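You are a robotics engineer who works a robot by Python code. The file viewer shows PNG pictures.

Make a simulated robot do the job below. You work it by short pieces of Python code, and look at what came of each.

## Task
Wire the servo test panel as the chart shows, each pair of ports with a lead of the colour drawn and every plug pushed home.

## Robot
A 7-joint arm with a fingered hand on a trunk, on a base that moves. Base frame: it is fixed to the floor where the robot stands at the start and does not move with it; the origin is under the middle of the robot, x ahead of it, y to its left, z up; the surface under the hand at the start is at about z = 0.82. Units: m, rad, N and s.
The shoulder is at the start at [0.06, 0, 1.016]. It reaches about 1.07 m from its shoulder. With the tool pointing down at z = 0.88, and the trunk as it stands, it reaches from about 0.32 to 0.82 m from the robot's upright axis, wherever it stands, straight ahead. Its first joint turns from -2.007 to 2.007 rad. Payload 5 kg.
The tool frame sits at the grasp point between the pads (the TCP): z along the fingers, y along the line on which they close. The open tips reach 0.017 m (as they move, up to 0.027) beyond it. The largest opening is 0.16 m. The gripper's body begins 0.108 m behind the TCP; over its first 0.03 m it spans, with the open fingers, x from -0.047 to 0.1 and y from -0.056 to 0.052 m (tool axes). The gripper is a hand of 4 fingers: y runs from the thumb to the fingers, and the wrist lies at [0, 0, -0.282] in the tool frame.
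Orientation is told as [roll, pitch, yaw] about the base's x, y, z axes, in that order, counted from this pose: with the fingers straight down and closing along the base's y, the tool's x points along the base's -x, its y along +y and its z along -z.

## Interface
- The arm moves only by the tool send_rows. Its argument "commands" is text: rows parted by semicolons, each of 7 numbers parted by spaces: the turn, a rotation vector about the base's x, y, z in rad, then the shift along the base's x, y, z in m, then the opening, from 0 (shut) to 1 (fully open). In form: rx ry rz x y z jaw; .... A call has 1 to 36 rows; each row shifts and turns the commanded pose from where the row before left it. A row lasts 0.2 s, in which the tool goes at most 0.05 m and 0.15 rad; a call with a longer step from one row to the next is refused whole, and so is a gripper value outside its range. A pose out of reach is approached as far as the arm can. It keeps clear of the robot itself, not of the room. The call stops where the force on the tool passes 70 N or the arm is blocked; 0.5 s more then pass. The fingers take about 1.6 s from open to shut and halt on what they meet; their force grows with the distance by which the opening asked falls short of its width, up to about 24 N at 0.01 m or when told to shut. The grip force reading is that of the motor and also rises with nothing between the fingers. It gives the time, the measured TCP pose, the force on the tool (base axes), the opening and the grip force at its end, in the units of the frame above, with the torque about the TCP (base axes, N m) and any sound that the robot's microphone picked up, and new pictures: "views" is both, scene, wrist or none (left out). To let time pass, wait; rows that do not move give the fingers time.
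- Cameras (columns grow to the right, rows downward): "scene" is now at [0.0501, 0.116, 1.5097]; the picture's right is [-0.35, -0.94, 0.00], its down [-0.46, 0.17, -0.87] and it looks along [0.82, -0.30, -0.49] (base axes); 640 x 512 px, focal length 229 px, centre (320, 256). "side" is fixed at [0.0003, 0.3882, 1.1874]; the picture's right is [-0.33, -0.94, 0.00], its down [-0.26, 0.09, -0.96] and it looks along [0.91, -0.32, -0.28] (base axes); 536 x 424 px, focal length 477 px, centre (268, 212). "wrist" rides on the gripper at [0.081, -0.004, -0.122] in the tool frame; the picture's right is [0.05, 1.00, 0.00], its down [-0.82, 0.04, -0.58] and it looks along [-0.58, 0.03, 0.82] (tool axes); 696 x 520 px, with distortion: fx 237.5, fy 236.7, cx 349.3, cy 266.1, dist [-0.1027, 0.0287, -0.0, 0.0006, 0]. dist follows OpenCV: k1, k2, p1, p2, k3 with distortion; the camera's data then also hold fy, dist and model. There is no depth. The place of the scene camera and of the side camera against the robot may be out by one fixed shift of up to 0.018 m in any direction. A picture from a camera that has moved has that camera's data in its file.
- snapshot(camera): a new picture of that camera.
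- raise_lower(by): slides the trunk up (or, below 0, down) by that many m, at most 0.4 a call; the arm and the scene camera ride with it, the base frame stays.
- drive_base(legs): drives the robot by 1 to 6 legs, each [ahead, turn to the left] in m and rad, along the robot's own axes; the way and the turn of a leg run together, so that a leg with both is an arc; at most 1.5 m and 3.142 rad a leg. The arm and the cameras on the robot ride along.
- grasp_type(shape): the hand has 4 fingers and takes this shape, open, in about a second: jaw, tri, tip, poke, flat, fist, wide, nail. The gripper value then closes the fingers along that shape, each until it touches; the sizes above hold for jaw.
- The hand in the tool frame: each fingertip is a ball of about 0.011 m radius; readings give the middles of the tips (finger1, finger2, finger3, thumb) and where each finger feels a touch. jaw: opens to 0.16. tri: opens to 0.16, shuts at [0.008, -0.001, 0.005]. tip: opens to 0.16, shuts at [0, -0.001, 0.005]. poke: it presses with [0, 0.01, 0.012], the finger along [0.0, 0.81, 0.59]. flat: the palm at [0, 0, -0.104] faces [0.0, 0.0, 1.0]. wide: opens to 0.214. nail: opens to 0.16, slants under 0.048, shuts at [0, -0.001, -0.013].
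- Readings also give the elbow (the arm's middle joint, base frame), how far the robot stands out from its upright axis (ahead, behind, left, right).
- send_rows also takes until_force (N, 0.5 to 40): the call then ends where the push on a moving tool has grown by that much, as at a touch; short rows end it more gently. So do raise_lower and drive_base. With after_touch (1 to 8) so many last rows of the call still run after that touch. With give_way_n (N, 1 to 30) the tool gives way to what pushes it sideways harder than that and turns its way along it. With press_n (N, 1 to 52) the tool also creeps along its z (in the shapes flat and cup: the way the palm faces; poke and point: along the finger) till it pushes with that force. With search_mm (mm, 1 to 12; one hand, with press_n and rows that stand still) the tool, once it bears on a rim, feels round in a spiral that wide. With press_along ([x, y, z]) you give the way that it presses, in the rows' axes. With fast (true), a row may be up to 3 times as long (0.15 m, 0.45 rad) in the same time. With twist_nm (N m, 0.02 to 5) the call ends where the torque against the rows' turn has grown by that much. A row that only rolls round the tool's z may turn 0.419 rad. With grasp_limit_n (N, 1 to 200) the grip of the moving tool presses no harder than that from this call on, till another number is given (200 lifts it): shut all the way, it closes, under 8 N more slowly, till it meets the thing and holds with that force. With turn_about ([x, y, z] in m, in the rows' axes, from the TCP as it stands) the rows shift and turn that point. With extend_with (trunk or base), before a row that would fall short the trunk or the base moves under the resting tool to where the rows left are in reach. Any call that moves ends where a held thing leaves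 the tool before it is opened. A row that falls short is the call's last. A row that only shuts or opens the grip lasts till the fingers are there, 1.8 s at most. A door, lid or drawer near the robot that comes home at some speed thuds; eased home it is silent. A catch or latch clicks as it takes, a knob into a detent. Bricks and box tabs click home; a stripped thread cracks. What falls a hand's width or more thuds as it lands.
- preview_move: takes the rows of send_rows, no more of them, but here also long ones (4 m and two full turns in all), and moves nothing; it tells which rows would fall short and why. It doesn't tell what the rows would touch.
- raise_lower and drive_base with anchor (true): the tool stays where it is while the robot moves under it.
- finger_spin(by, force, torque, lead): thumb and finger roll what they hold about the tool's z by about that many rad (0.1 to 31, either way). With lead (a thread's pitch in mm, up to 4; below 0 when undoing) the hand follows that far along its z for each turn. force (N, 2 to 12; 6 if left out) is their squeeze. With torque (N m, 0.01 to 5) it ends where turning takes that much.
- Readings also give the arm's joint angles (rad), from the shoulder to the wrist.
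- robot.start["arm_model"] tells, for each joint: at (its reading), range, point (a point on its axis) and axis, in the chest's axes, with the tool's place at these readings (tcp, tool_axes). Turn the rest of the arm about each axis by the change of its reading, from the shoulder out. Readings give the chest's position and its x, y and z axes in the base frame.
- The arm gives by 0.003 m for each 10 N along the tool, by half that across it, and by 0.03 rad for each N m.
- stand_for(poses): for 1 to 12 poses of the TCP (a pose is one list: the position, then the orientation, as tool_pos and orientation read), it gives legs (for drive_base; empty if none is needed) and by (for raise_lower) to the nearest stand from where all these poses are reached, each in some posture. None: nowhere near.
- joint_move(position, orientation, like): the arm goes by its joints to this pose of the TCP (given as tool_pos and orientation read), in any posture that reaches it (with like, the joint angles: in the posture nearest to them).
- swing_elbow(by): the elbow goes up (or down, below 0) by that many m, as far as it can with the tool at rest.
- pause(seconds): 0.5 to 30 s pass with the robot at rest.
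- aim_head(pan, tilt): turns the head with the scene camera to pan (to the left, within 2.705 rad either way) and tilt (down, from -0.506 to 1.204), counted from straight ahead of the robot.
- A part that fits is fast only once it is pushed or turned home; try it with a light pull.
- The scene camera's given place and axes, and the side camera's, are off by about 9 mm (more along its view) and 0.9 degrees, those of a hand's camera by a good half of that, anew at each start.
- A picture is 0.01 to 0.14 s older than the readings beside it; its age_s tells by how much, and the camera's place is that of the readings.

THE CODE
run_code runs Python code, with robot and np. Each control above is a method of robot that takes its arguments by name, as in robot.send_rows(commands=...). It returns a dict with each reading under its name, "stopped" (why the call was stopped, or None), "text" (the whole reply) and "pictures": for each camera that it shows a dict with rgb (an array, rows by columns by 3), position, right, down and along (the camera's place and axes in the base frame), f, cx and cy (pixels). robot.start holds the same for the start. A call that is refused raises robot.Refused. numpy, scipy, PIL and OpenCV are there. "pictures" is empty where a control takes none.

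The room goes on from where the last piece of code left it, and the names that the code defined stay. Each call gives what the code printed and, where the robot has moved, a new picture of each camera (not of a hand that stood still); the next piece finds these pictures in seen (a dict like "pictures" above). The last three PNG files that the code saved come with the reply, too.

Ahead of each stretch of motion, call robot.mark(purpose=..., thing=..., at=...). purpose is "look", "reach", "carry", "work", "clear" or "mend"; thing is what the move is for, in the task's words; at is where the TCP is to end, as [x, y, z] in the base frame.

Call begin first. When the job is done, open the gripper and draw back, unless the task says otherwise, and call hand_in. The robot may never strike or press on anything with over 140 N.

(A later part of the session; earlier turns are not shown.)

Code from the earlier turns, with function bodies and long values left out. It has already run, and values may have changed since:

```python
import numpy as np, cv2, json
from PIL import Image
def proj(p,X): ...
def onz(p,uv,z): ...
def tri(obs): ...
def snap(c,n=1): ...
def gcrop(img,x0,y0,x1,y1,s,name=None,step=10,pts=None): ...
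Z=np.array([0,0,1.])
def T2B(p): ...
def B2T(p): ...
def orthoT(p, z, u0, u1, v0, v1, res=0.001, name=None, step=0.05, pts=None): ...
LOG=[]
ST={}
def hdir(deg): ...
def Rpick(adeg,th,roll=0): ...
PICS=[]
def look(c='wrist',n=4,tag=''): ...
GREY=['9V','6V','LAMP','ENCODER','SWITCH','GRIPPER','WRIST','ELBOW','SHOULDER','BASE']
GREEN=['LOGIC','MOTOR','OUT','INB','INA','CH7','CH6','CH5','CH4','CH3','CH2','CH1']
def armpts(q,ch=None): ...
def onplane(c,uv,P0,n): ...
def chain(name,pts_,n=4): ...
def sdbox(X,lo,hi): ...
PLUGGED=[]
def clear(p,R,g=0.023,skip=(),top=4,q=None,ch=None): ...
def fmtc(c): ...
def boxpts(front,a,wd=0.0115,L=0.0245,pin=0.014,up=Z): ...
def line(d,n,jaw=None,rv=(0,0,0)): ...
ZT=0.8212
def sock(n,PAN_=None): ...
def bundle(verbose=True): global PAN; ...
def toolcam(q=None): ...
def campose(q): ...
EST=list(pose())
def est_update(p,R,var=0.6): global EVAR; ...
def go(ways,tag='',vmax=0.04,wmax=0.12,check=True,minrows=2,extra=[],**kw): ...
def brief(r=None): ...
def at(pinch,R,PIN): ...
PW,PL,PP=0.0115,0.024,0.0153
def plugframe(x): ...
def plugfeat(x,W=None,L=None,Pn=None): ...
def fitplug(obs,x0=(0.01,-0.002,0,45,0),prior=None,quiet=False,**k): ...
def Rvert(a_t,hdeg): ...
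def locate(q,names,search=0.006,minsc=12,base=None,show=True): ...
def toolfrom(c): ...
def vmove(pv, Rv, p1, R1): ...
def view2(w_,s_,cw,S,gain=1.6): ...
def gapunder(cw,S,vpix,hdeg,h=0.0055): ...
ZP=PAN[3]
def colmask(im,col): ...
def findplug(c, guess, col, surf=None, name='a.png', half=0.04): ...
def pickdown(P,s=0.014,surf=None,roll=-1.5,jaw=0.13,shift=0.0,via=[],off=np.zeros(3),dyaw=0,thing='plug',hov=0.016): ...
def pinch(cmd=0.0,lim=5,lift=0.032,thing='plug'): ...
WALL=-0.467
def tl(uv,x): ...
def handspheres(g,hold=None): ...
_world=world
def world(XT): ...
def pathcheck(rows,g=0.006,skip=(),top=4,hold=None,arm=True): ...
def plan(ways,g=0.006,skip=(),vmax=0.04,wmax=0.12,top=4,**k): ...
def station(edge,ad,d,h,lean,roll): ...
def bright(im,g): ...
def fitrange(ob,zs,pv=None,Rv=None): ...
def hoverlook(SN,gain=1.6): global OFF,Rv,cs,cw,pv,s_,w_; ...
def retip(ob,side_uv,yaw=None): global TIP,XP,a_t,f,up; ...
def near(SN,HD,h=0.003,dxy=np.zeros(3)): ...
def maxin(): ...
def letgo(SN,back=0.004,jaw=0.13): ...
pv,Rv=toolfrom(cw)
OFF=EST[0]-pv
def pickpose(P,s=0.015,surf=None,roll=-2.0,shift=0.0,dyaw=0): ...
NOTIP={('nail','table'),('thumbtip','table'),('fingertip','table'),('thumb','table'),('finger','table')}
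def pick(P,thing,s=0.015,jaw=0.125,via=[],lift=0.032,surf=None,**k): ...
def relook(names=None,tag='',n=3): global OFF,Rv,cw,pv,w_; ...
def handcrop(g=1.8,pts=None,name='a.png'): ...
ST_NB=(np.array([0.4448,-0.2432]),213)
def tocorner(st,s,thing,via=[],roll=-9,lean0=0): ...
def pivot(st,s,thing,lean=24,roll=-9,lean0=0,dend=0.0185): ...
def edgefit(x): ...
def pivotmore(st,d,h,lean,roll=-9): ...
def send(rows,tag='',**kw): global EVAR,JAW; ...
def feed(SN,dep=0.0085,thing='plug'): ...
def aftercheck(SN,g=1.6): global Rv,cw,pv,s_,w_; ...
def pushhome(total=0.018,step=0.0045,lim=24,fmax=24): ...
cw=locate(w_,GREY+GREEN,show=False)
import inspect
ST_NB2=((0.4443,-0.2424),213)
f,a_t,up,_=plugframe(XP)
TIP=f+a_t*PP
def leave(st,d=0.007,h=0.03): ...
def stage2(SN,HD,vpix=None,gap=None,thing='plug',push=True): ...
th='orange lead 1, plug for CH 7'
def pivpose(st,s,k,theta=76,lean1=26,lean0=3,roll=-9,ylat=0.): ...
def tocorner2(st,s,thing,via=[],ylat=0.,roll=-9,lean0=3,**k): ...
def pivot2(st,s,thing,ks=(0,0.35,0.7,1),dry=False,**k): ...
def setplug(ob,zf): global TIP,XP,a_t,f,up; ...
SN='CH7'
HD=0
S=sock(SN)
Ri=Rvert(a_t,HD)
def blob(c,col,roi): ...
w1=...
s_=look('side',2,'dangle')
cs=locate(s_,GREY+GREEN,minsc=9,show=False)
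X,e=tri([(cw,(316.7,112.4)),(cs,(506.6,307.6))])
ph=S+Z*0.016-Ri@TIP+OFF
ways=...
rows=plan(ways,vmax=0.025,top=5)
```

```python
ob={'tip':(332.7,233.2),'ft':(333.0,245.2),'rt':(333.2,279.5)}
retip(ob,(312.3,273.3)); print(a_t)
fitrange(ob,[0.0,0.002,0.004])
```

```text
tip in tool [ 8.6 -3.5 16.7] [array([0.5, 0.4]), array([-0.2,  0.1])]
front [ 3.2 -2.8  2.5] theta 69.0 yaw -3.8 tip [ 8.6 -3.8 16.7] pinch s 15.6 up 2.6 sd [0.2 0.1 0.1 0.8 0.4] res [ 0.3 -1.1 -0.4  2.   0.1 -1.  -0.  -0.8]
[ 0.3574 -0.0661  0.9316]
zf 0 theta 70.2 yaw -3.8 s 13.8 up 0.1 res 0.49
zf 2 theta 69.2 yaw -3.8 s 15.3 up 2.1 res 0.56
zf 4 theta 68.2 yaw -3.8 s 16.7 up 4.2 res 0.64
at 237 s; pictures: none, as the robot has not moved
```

```python
Ri=Rvert(a_t,HD); print(fmtc(clear(S-Z*PP-Ri@TIP,Ri,0.006,top=7)))
near(SN,HD); hoverlook(SN)
```

```text
nail/panel 0.9; thumbtip/panel 3.7; thumb/panel 4.1; fingertip/panel 5.5; spare/panel 6.8; finger/panel 7.5; nail/plug INA 17.0
t 238.4 T [ 0.6318 -0.1747  0.8777] F [0.2 0.1 0.5] M [0.0, 0.0, 0.0] gap 0.0062 grip 4.7 | stop: 
   touch [None, [-0.0002, 0.0041, -0.0123], None, [0.0005, -0.0075, -0.0132]]
located wrist ['ENCODER', 'SWITCH', 'GRIPPER', 'WRIST', 'MOTOR', 'OUT', 'CH7', 'CH6', 'CH5', 'CH4'] shift [ 0.2 -1.8 -0.2] rot [0.8 0.6 1.1] rms 0.07
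tip rel socket [ 0.2 -0.2  3.3] tilt [0.  0.2]
at 238 s; pictures: scene, wrist, side, a.png
```

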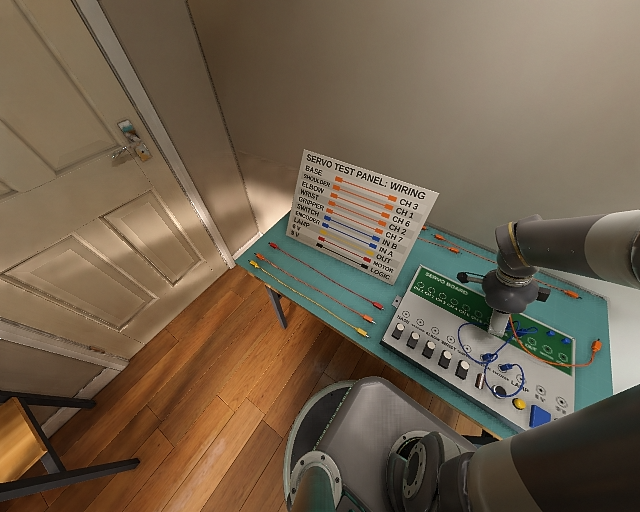

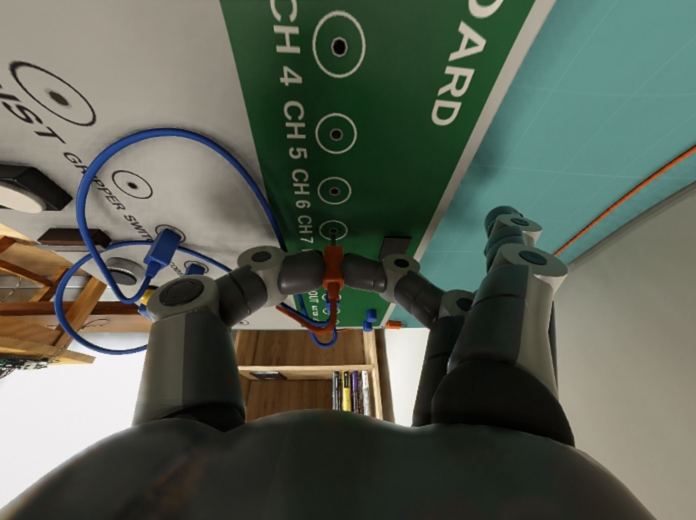

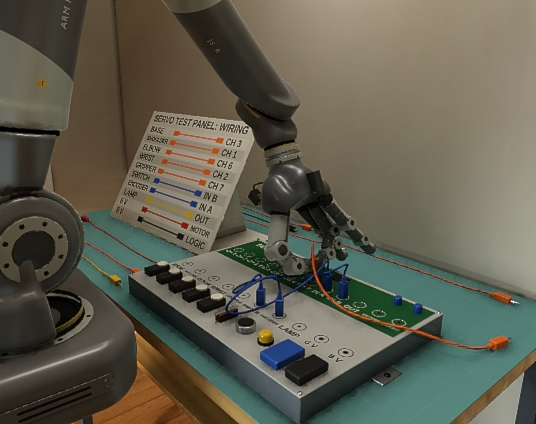

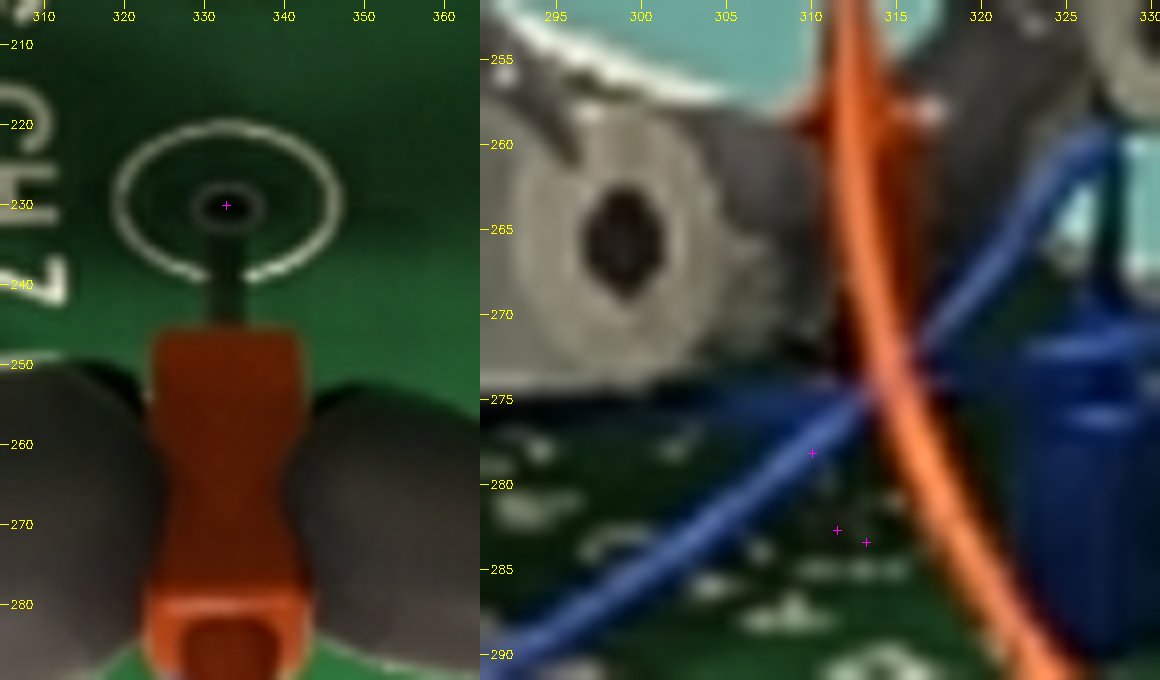

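```python
ok=feed(SN,dep=0.0095,thing='orange plug'); aftercheck(SN)
```

```text
t 239.9 T [ 0.6323 -0.1735  0.871 ] F [-0.1  1.3  2.1] M [0.01, -0.01, 0.01] gap 0.0044 grip 7.7 | stop: 
   touch [None, [0.0003, 0.004, -0.0077], None, [0.0014, -0.0079, -0.0071]]
t 240.8 T [ 0.6319 -0.1749  0.8668] F [1.5 2.3 3.5] M [0.06, 0.0, 0.0] gap 0.0048 grip 8.3 | stop: 
   touch [None, [-0.0001, 0.0045, -0.0092], None, [0.0024, -0.0074, -0.0061]]
tip rel socket [-0.1 -0.6 -7.8]
at 241 s; pictures: scene, wrist, side, a.png
```

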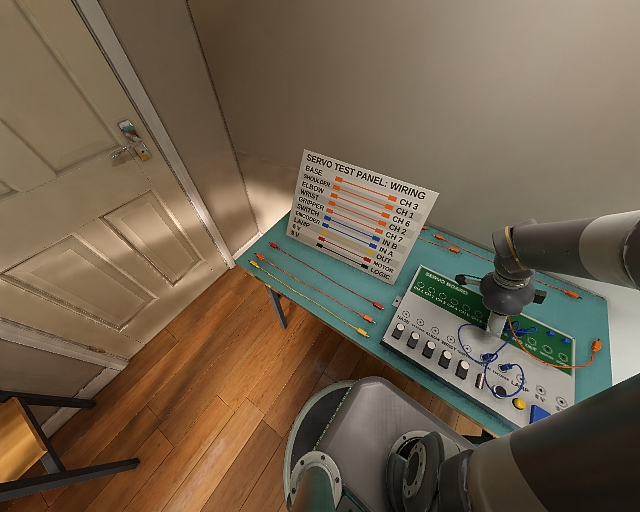

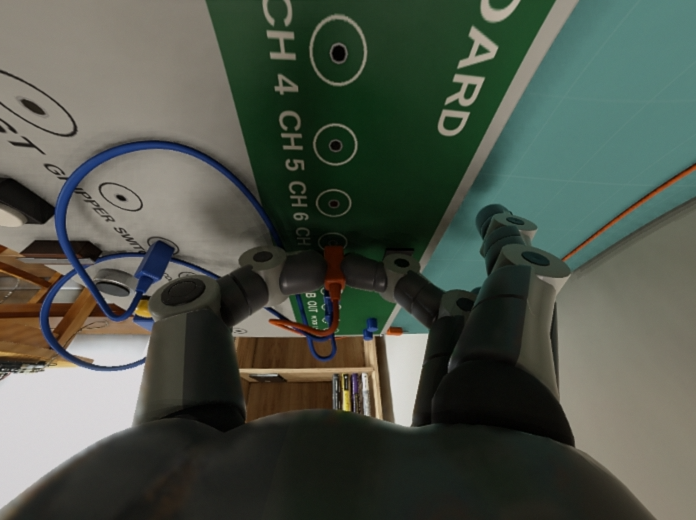

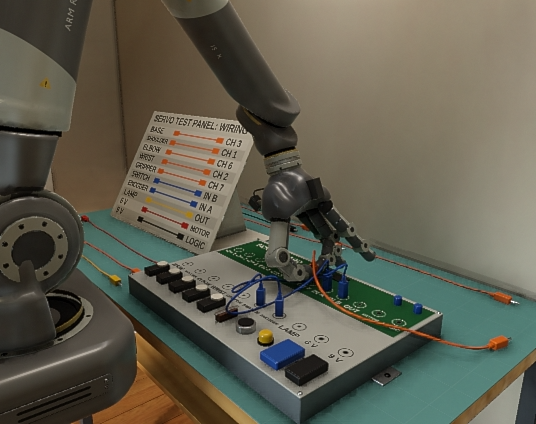

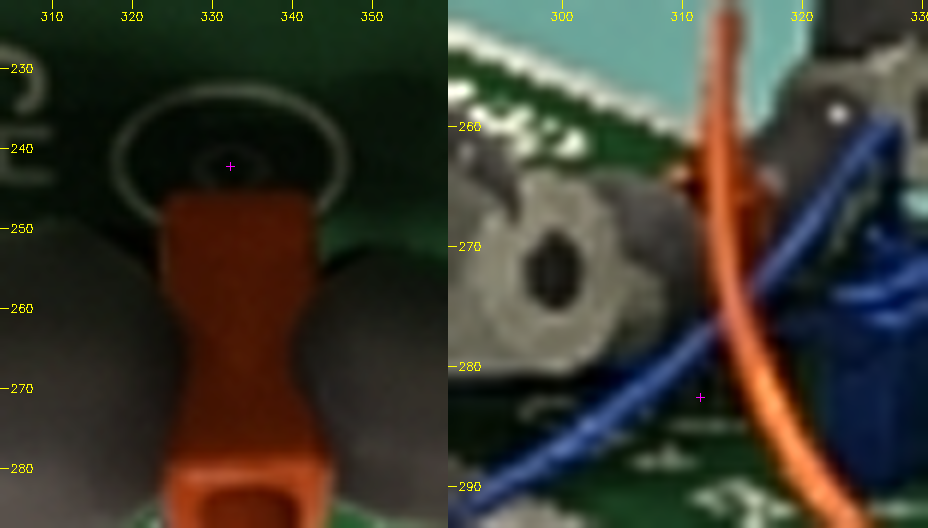

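```python
print(stage2(SN,HD,245.6,thing='orange plug')); aftercheck(SN,2.0)
```

```text
gap 7.3
clearance: nail/panel 7.3@0; thumbtip/panel 10.1@0; thumb/panel 10.6@0 | rows 9 q [ 0.11  0.15  0.03  2.13 -0.28  1.02 -0.41]
t 245.9 T [ 0.6341 -0.1724  0.887 ] F [-0.4  0.7  0.7] M [0.01, 0.0, 0.04] gap 0.0031 grip 8.4 | stop: 
   mean force [-0.08, 0.0, 0.15]
   touch [None, [0.0014, 0.0039, -0.0102], None, [0.0016, -0.0055, -0.0108]]
  F [-0.2 -0.3  5.6] z 0.8868  
  F [ 0.  -0.4  6.7] z 0.8806 snap 
** tool is 5.1 mm from its aim
  F [ 0.1 -0.  12. ] z 0.8805
True
tip rel socket [8.6 2.1 7.8]
at 249 s; pictures: scene, wrist, side, a.png
```

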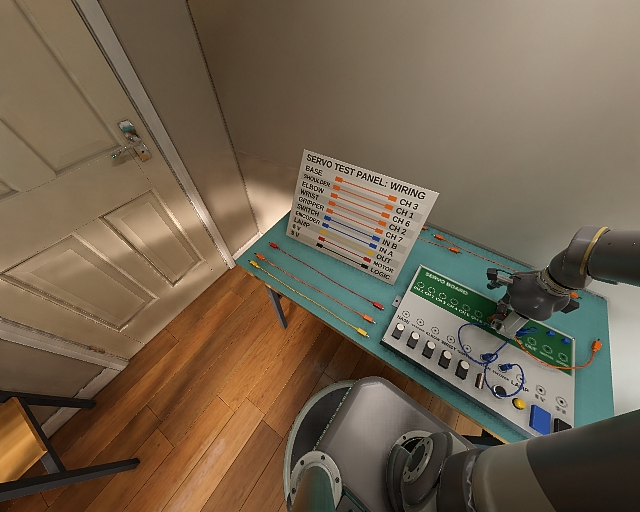

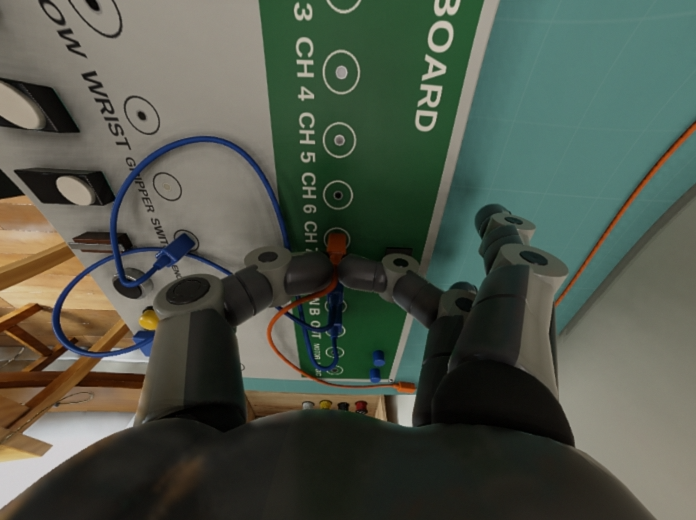

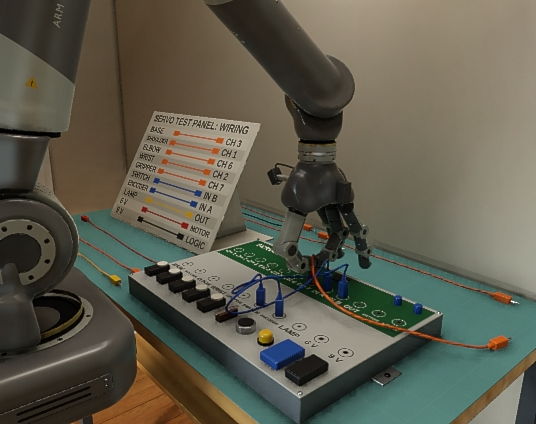

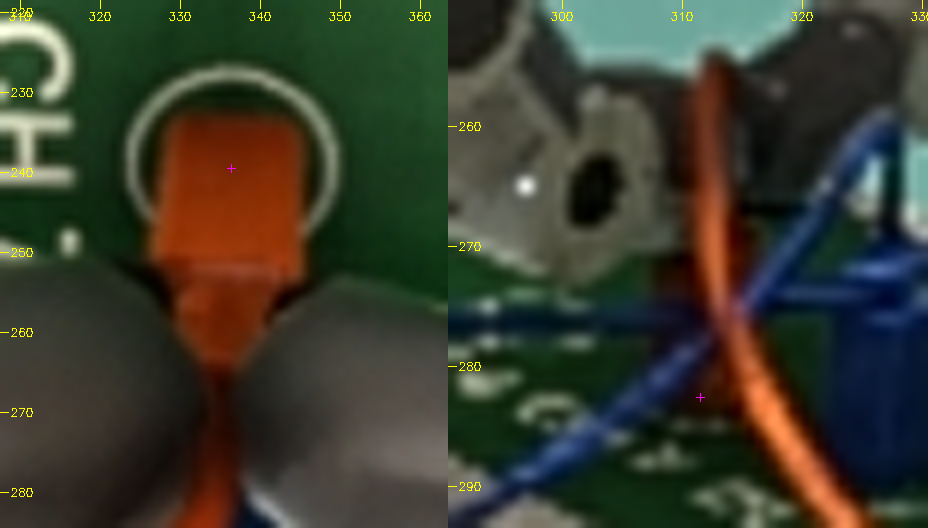

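```python
print('gap',gapunder(cw,S,232.8,HD)); PLUGGED.append('CH7')
cs=locate(s_,GREY+GREEN,minsc=9,show=False); P=findplug(cs,np.array([0.39,-0.29,250]),'orange',name='b.png')
def topre(P,thing,via,s=0.015,jaw=0.125,dyaw=0,h=0.06,col='orange',**k):
    global PQ
    pg,Rg=pickpose(P,s,None,dyaw=dyaw,**k); print('at grip:',fmtc(clear(pg,Rg,jaw*.16,NOTIP,top=3)))
    ways=[(a,b,jaw) for a,b in via]+[(pg+Z*h-hdir(P[2]+dyaw)*0.012,Rg,jaw)]
    rows=plan(ways,g=jaw*.16,vmax=0.04,wmax=0.12,top=4)
    if rows is None: return None
    robot.mark(purpose='reach',thing=thing,at=list(pg)); send(rows); brief(); relook(tag='pre')
    return findplug(cw,P,col)
```

```text
gap 0.08684883182125391
orange plug at [ 0.3744 -0.2772] dir 255.5 fit 0.97
at 249 s; pictures: b.png
```

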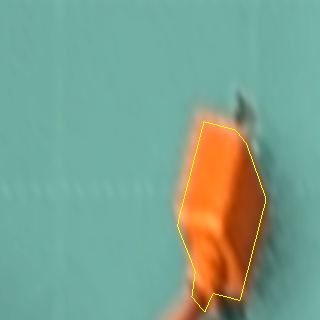

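```python
letgo(SN); p,R=EST; th='orange lead 1, plug for GRIPPER'
P=topre(P,th,[(p+Z*0.055,R),(T2B([0.52,-0.22,ZP+0.11]),Rpick(-55,0))])
```

```text
at grip: thumb/panel 28.1; thumbtip/panel 47.1; thumb/caps 50.1
clearance: nail/plug CH7 6.0@0; fingertip/plug CH7 8.0@0; thumbtip/plug CH7 11.5@0; finger/plug CH7 13.5@0 | rows 19 q [ 0.27  0.56 -0.31  1.55 -0.19  1.22  0.83]
t 254.6 T [ 0.3752 -0.2633  0.8814] F [-0.4 -0.8 -0.3] M [-0.02, -0.02, -0.01] gap 0.0204 grip 0.0 | stop: 
OFF [-1.   1.1 -0.2]
orange plug at [ 0.3743 -0.2782] dir 255.8 fit 0.99
at 255 s; pictures: scene, wrist, side, a.png
```

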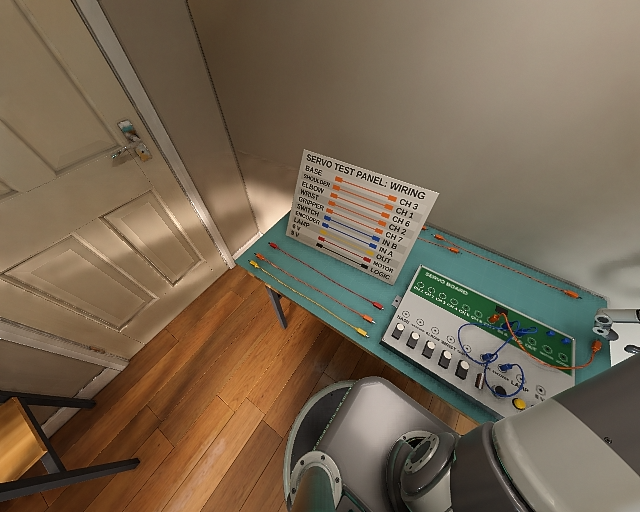

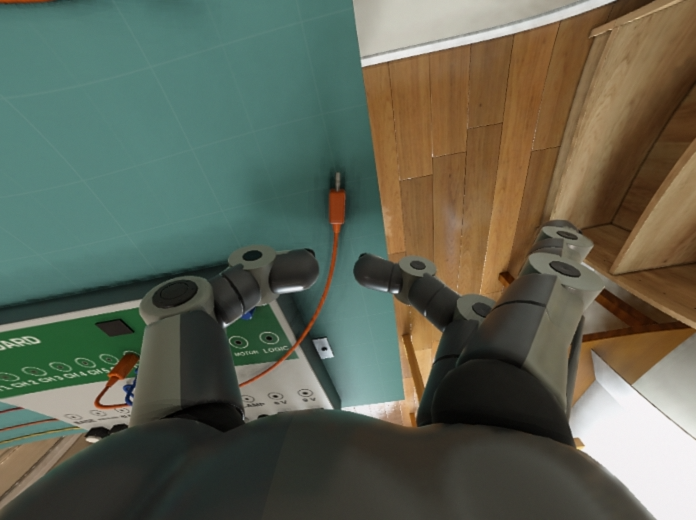

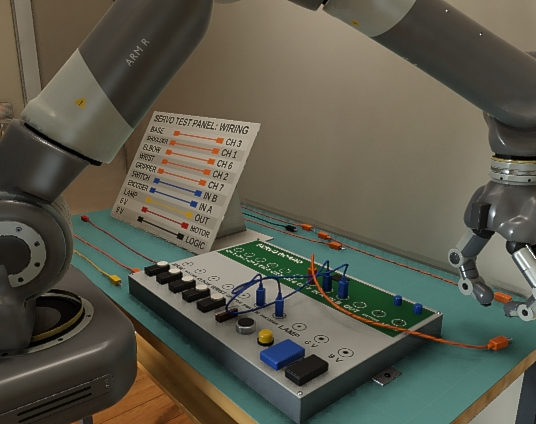

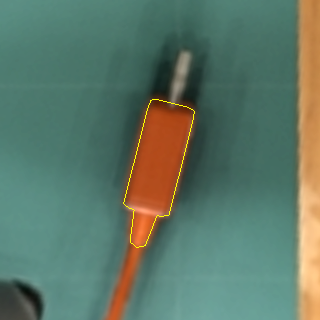

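```python
ok=pick(P,th,s=0.015,lift=0.045); print(ok)
w_=look('wrist',2,'pick'); a=handcrop(1.5,name=None)
if ok: ok=tocorner2(ST_NB2,0.015,th)
b=gcrop(bright(w_['rgb'],1.6),305,200,365,295,6,None,10,proj(cw,[T2B([0.4448,-0.2432,ZP])]))
if ok: ok=pivot2(ST_NB2,0.015,th,theta=80)
Image.fromarray(np.hstack([a,b,handcrop(1.6,name=None)])).save('a.png')
```

```text
at grip: thumb/panel 28.7; thumbtip/panel 47.6; thumb/caps 50.6
clearance: thumb/panel 28.1@1; thumbtip/panel 47.8@1; thumb/caps 50.0@1; spare/table 58.8@1 | rows 2 q [ 0.27  0.66 -0.3   1.55 -0.12  1.12  0.84]
t 257.1 T [ 0.3711 -0.2724  0.8196] F [-0.3  0.2  0.9] M [0.0, -0.05, 0.04] gap 0.0204 grip 0.1 | stop: stopped in row 6: the force on the tool changed by as much as was aske
   touch [None, None, None, [0.0002, -0.023, -0.0013]]
over surface -1.6
t 260.3 T [ 0.3731 -0.2726  0.864 ] F [-0.6  0.3 -0.2] M [0.01, 0.01, 0.01] gap 0.0081 grip 5.1 | stop: 
   touch [None, [-0.0003, 0.0052, -0.0117], None, [-0.0004, -0.0071, -0.013]]
True
clearance: nail/panel 9.0@9; thumbtip/panel 13.4@9; thumb/panel 16.6@9; fingertip/panel 19.4@9 | rows 10 q [-0.05  0.57 -0.54  1.67 -0.18  1.18  1.68]
t 262.7 T [ 0.4275 -0.2479  0.8612] F [-0.  -0.6  0.3] M [0.0, 0.0, -0.03] gap 0.0081 grip 4.9 | stop: 
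   touch [None, [-0.0002, 0.0053, -0.0122], None, [0.0004, -0.0069, -0.0124]]
OFF [0.1 0.9 0.1]
clearance: thumbtip/panel 3.7@9; nail/panel 6.0@2; spare/table 6.9@9 | rows 10 q [-0.39  0.52 -0.76  2.   -0.24  0.55  2.17]
t 265.1 T [ 0.4268 -0.2501  0.8387] F [-1.  -0.8  1. ] M [0.0, -0.05, 0.01] gap 0.0054 grip 5.1 | stop: 
   touch [None, [0.0002, 0.0041, -0.009], None, [0.0007, -0.007, -0.0084]]
OFF [-0.6  0.3  0.1]
visual - wanted [ 0.7  0.3 -0.4]
at 265 s; pictures: scene, wrist, side, a.png
```

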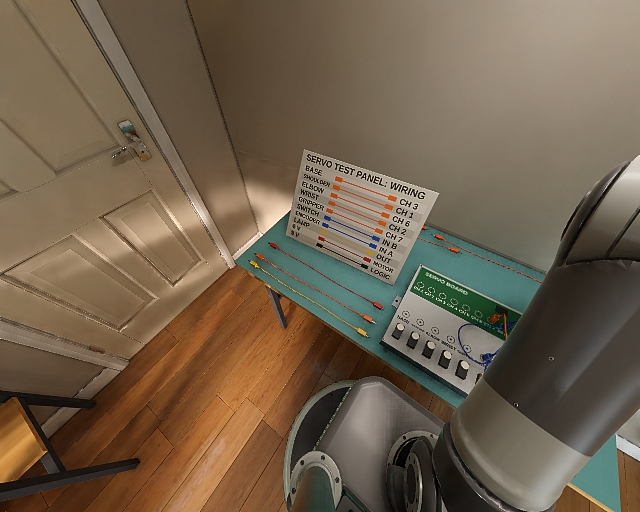

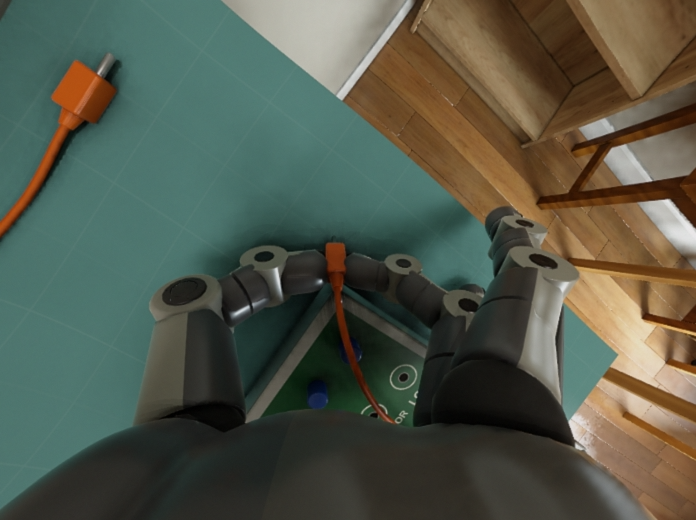

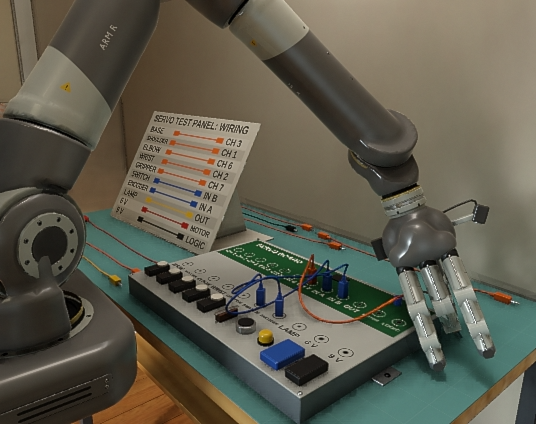

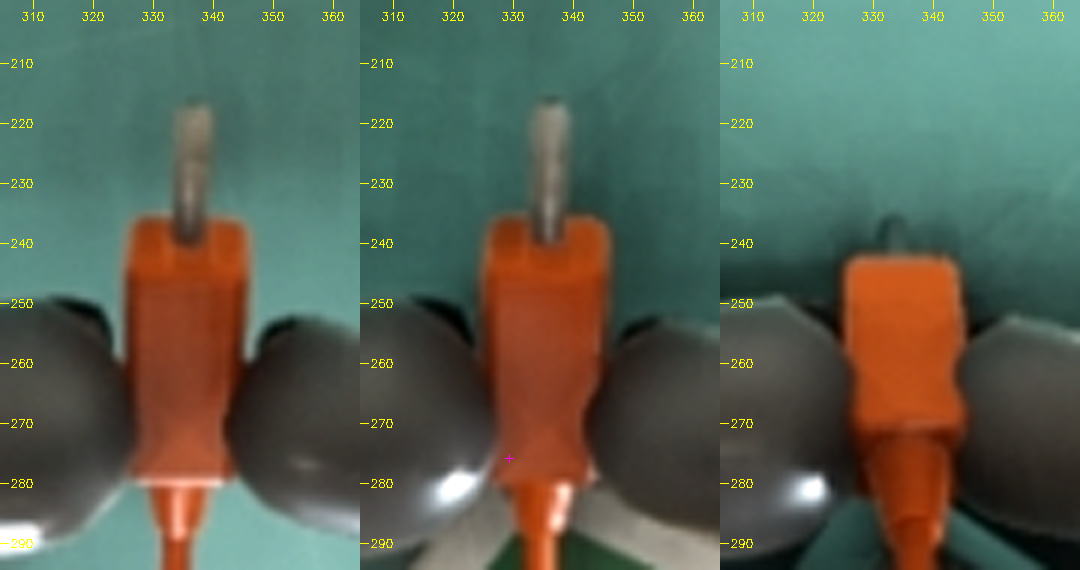

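```python
ob={'tip':(333.5,235.0),'ft':(334.7,242.2),'rt':(336.0,270.3)}
fitrange(ob,[0.004,0.006,0.008],pv,Rv); setplug(ob,0.0065)
def headings(SN,hds,dep=0.009):
    S=sock(SN)
    for hd in hds:
        Ri=Rvert(a_t,hd); Rs=Rpick(hd,0); ps=S+Z*(PL-0.002)+Rs[:,1]*0.002
        print(hd,fmtc(clear(S-Z*dep-Ri@TIP,Ri,0.006,top=4)),'|| open',fmtc(clear(S-Z*dep-Ri@TIP,Ri,0.0152,top=2)),'|| home',fmtc(clear(ps,Rs,0.006,top=2)))
headings('GRIPPER',(-60,-48,-35,-20,0,15,30,45,55))
sc=look('scene',4,'x'); cs=locate(look('side',4,'x'),GREY+GREEN,minsc=9,show=False)
gcrop(bright(cs['rgb'],1.4),170,235,420,345,5,'a.png',20,proj(cs,[sock('GRIPPER')]))
```

```text
zf 4 theta 80.9 yaw -5.1 s 17.3 up -0.8 res 0.68 tip over table 2.8
zf 6 theta 80.3 yaw -5.1 s 19.1 up 0.8 res 0.73 tip over table 0.6
zf 8 theta 79.7 yaw -5.2 s 20.8 up 2.5 res 0.78 tip over table -1.6
TIP [ 4.7 -3.4 21.5] axis [ 0.17 -0.09  0.98]
-60 spare/panel 3.2; spare/plug ENCODER 3.3; finger/plug SWITCH 3.5; thumb/parts 4.1 || open thumb/parts 1.8; finger/plug SWITCH 3.3 || home spare/plug ENCODER 1.4; finger/plug SWITCH 1.9
-48 thumb/parts -2.3; spare/panel 3.2; finger/plug SWITCH 10.1; spare/plug CH7 11.2 || open spare/plug INA -13.9; thumb/parts -4.8 || home thumb/parts 8.2; finger/plug SWITCH 8.4
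-35 thumb/parts -6.4; spare/plug CH7 -1.9; spare/panel 3.2; nail/panel 11.7 || open spare/plug CH7 -13.8; thumb/parts -7.3 || home spare/plug CH7 -2.7; thumb/parts 6.3
-20 thumb/parts -6.9; spare/panel 3.2; thumbtip/parts 9.8; nail/panel 11.7 || open spare/plug INA -8.2; thumb/parts -7.7 || home thumb/parts 5.6; spare/panel 8.5
0 thumb/parts -7.2; spare/plug CH7 -1.9; spare/panel 3.2; thumbtip/parts 8.5 || open thumb/parts -7.7; spare/plug CH7 -2.8 || home spare/plug CH7 -2.7; thumb/parts 5.2
15 thumb/parts -7.1; spare/panel 3.2; thumbtip/parts 8.7; nail/panel 11.7 || open thumb/parts -7.7; thumbtip/parts 4.3 || home thumb/parts 5.4; spare/panel 8.5
30 thumb/parts -4.0; spare/panel 3.2; thumbtip/parts 10.1; nail/panel 11.7 || open thumb/parts -3.7; thumbtip/parts 6.1 || home thumb/parts 7.3; spare/panel 8.5
45 thumb/parts 0.1; spare/panel 3.2; thumb/plug SWITCH 9.6; nail/panel 11.7 || open thumb/parts -1.2; thumbtip/parts 9.5 || home spare/panel 8.5; thumb/plug SWITCH 8.6
55 thumb/parts 2.8; spare/panel 3.2; thumb/plug SWITCH 3.8; thumbtip/plug SWITCH 10.5 || open thumb/parts 1.0; thumb/plug SWITCH 4.1 || home thumb/plug SWITCH 3.0; spare/panel 8.5
at 265 s; pictures: a.png
```

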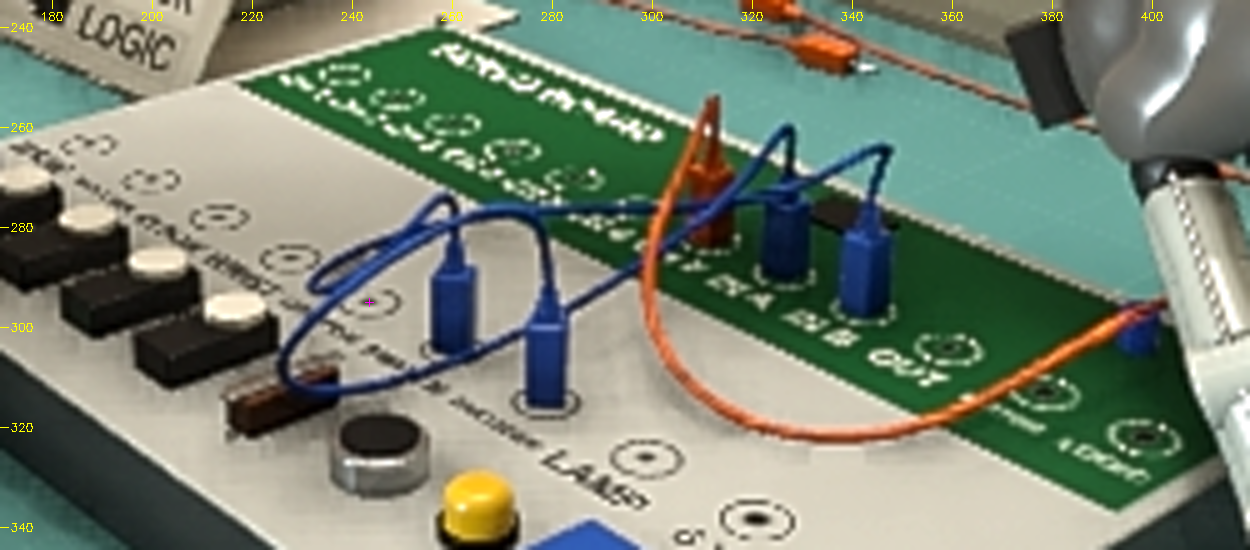

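```python
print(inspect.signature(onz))
for n,uv in {'near-front bottom':(204,312),'near-back bottom':(225,304.3),'far-front bottom':(197,307.5),'switch front b':(218,322),'switch back b':(237,314.5),'enc b near':(247,334)}.items():
    print(n,B2T(np.ravel(onz(cs,uv,ZP))).round(4))
def height(c,uvb,vtop):
    B=np.ravel(onz(c,uvb,ZP)); hs=np.linspace(0,0.04,81); q=proj(c,B+hs[:,None]*Z)[:,1]; return np.interp(-vtop,-q,hs)
print('servo h',height(cs,(204,312),305.3),'switch h',height(cs,(218,322),316),'enc',height(cs,(247,334),326))
for h in (0.014,0.016,0.018,0.02): print(h,B2T(np.ravel(onz(cs,(217,296),ZP+h))).round(4))
```

```text
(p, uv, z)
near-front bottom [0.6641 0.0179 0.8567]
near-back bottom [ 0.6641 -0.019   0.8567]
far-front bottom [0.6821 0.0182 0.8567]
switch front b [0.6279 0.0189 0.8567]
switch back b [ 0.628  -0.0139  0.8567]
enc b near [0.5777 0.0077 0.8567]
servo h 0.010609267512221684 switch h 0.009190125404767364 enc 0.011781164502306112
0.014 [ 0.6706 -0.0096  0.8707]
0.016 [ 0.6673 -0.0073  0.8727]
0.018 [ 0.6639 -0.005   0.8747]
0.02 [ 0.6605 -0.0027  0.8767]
at 265 s; pictures: none, as the robot has not moved
```

```python
_w0=_world
def world(XT):
    D=_w0(XT); D['wall']=XT[:,1]-WALL; D['chest']=sdbox(XT,(0.50,0.135,0.8),(0.89,0.4,CHEST_Z))
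    D['parts']=sdbox(XT,(0.455,-0.020,0.8),(0.848,0.025,ZP+.0155)); return D
CHEST_Z=0.91
SN='GRIPPER'; HD=38; S=sock(SN); Ri=Rvert(a_t,HD); ph=S+Z*0.018-Ri@TIP+OFF
headings(SN,(HD,))
ways=leave(ST_NB)+[(T2B([0.49,-0.16,ZP+0.11]),Rpick(-85,8,0),0.),(T2B([0.62,-0.07,ZP+0.115]),Rpick(10,8,0),0.),(ph+Z*0.045,Ri,0.),(ph,Ri,0.)]
rows=plan(ways,vmax=0.03,wmax=0.135,top=4)
if rows is not None:
    robot.mark(purpose='carry',thing=th,at=list(ph)); send(rows); brief(); hoverlook(SN)
```

```text
38 thumb/parts 0.1; spare/panel 3.2; nail/panel 11.7; thumb/plug SWITCH 13.2 || open thumb/parts -0.8; nail/panel 11.3 || home spare/panel 8.5; thumb/plug SWITCH 11.9
clearance: thumbtip/panel 9.3@0; thumb/panel 12.3@0; fingertip/panel 13.9@0; spare/table 14.3@0 | rows 30 q [ 0.01 -0.28  0.06  2.56 -0.3   0.8  -0.82]
t 274.7 T [ 0.6698 -0.0603  0.8981] F [-0.2  0.5 -0.4] M [0.0, 0.02, 0.02] gap 0.0055 grip 5.0 | stop: 
   touch [None, [-0.0001, 0.0056, -0.0101], None, [0.0001, -0.0054, -0.0125]]
located wrist ['GRIPPER', 'WRIST', 'ELBOW', 'SHOULDER', 'OUT', 'CH5', 'CH4', 'CH2', 'CH1'] shift [0.4 0.5 0.3] rot [-1.1 -0.2 -2.1] rms 0.06
tip rel socket [-0.7  0.3 18.6] tilt [0.2 0.1]
at 276 s; pictures: scene, wrist, side, a.png
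```

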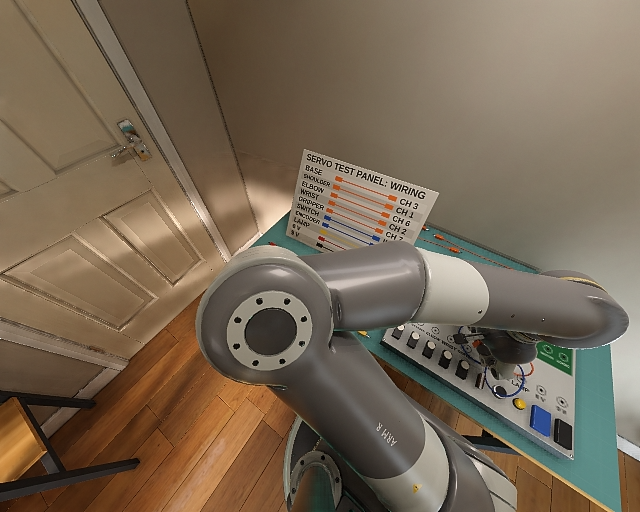

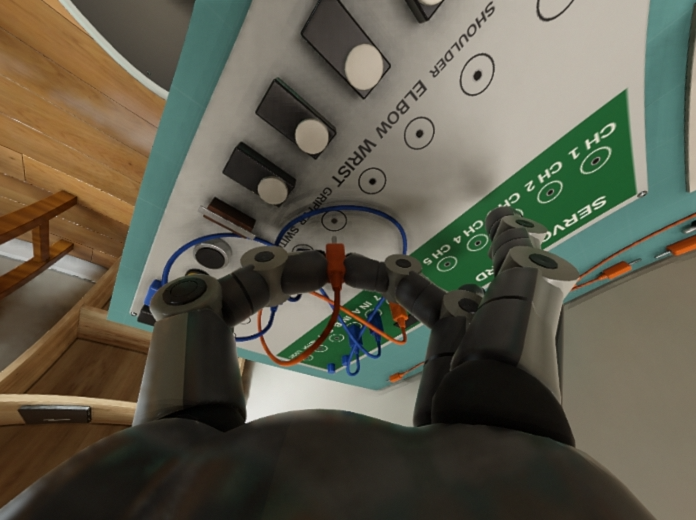

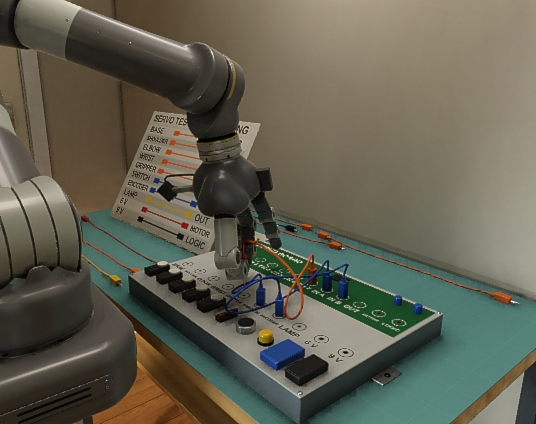

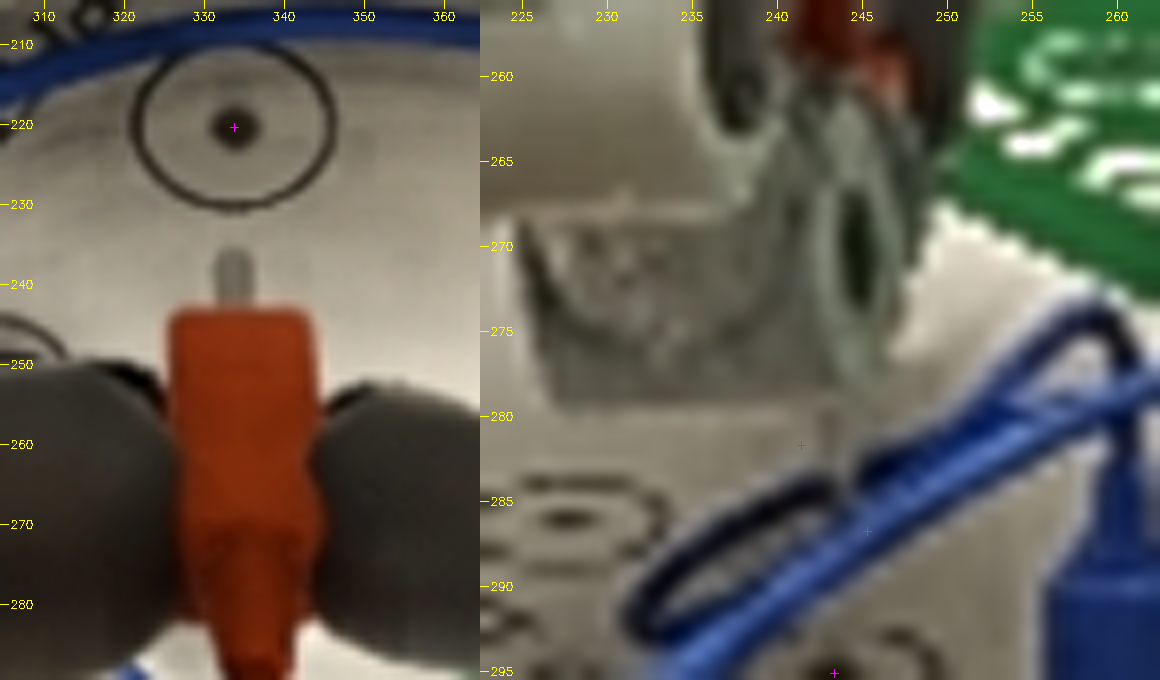

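```python
print(B2T(ST['elbow']),np.round(ST['joint angles'],2))
ob={'tip':(333.8,235.3),'ft':(334.6,243.0),'rt':(335.8,270.3)}
retip(ob,(243.7,285.0)); print(a_t)
near(SN,HD); hoverlook(SN); print(maxin())
```

```text
[0.9827 0.2338 1.2709] [-1.71  0.89 -2.07  2.56  0.56  1.28 -2.02]
tip in tool [ 4.4 -3.4 22.8] [array([-0.1, -0.1]), array([ 0.1, -0. ])]
front [ 1.1 -2.   7.7] theta 80.2 yaw -4.7 tip [ 3.7 -3.3 22.8] pinch s 20.6 up 2.4 sd [0.2 0.1 0.1 0.6 0.4] res [ 0.1 -1.  -0.1  1.7 -0.  -0.7 -0.  -0.9]
[ 0.1692 -0.0826  0.9821]
** tool is 9.0 mm from its aim
t 276.6 T [ 0.6711 -0.0603  0.8919] F [-0.6 -0.3 -0.4] M [-0.01, 0.02, -0.02] gap 0.0055 grip 4.9 | stop: 
   touch [None, [-0.0004, 0.0048, -0.0104], None, [0.0007, -0.0061, -0.0121]]
   out of reach, approached as far as the arm can row 3 (row 3: joint 4 at its end (1 is at the shoulder); short by 0.005 m and 0.0 rad)
located wrist ['WRIST', 'ELBOW', 'SHOULDER', 'CH5', 'CH4', 'CH2', 'CH1'] shift [-0.3  0.3  1.5] rot [-0.7 -0.7 -2.4] rms 0.04
tip rel socket [ 0.6 -0.5 12.5] tilt [0.1 0.2]
0.015251795712787456
at 277 s; pictures: scene, wrist, side, a.png
```

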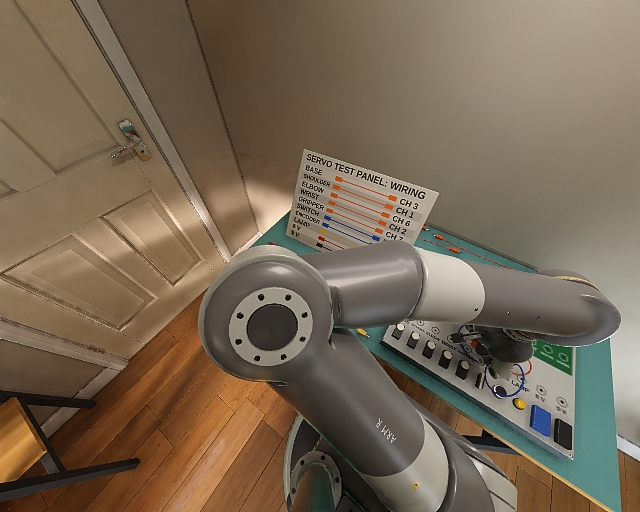

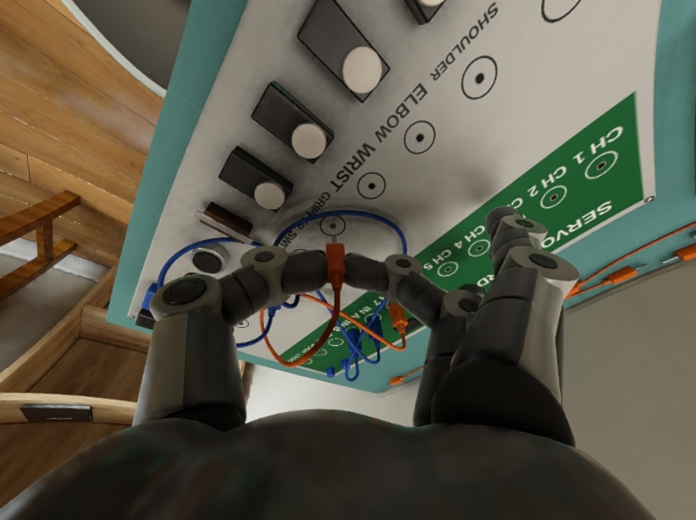

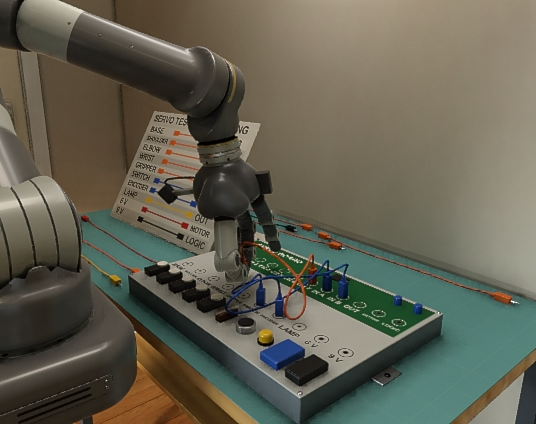

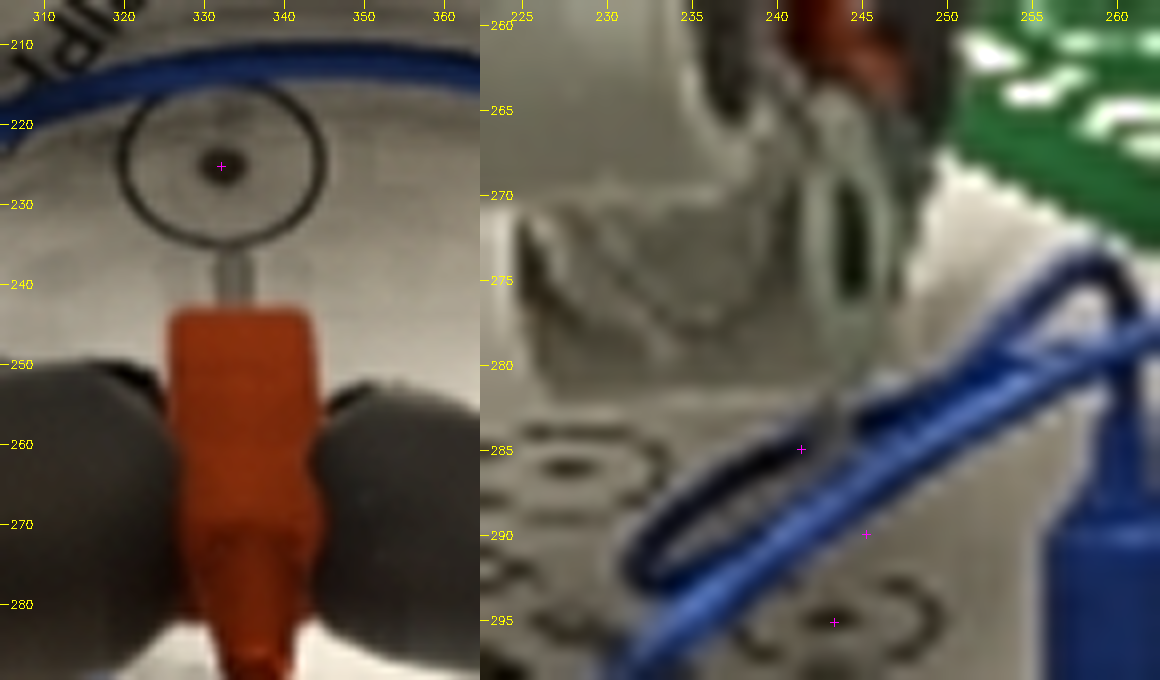

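```python
q=np.array(ST['joint angles']); A=armpts(q); print(B2T(np.array(A)).round(3)); print(ST['trunk travel left (down, up)'],ST['robot x, y, heading'],ST['stands out'])
print([ (j['range']) for j in robot.start['arm_model']['joints']] if 'joints' in robot.start['arm_model'] else robot.start['arm_model'].keys())
for q4 in (0,0.3,0.5,0.87,2.0,2.4,2.56,2.6):
    qq=q.copy(); qq[3]=q4; A=armpts(qq); print(q4,round(np.linalg.norm(A[5]-A[1]),3))
```

```text
[[ 0.692  0.243  0.915]
 [ 0.692  0.243  1.015]
 [ 0.783  0.251  1.087]
 [ 0.986  0.232  1.27 ]
 [ 0.899  0.133  1.255]
 [ 0.694 -0.015  1.169]
 [ 0.689 -0.027  1.1  ]]
[-0.625, 0.365] [0.5358, 0.5344, -1.241] [0.477, 0.302, 0.378, 0.345]
dict_keys(['at', 'range', 'point', 'axis', 'slides', 'tcp', 'tool_axes'])
0 0.78
0.3 0.783
0.5 0.775
0.87 0.741
2.0 0.488
2.4 0.356
2.56 0.3
2.6 0.285
at 277 s; pictures: none, as the robot has not moved
```

```python
c=[(i,p['tag'],p['st']['time_s'],np.round(B2T(p['along']),2).tolist(),np.round(B2T(p['position']),2).tolist()) for i,p in enumerate(PICS) if p['cam']=='scene']
for x in c: print(x)
cand=[(tag,r) for tag,r in LOG if r.get('pictures',{}).get('scene') is not None]
for tag,r in cand: print(tag,r['time_s'],np.round(B2T(r['pictures']['scene']['along']),2),np.round(B2T(r['pictures']['scene']['position']),2))
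```

```text
(6, 'hoverB2b', 5.8, [0.56, 0.16, -0.81], [0.09, 0.19, 1.46])
(25, 'pivot2', 34.7, [0.56, 0.16, -0.81], [0.09, 0.19, 1.46])
(40, 'F', 78.7, [0.33, -0.48, -0.81], [0.91, 0.28, 1.46])
(71, 'dangle', 152.6, [0.33, -0.48, -0.81], [0.91, 0.28, 1.46])
(82, 'x', 177.7, [0.33, -0.48, -0.81], [0.91, 0.28, 1.46])
(102, 'dangle', 228.2, [0.33, -0.48, -0.81], [0.91, 0.28, 1.46])
(117, 'x', 265.1, [0.33, -0.48, -0.81], [0.91, 0.28, 1.46])
 78.7 [ 0.33 -0.48 -0.81] [0.91 0.28 1.46]
at 277 s; pictures: none, as the robot has not moved
```

```python
p=PICS[6]; im=orthoT(p,0.0,0.1,1.7,-0.1,1.2,res=0.002,name=None,step=0.1)
cv2.circle(im,(int((1.7-0.697)/0.002),int((0.371+0.1)/0.002)),int(0.31/0.002),(255,0,255),1)
Image.fromarray(im).save('a.png'); Image.fromarray(p['rgb']).save('b.png')
```

```text
at 277 s; pictures: a.png, b.png
```

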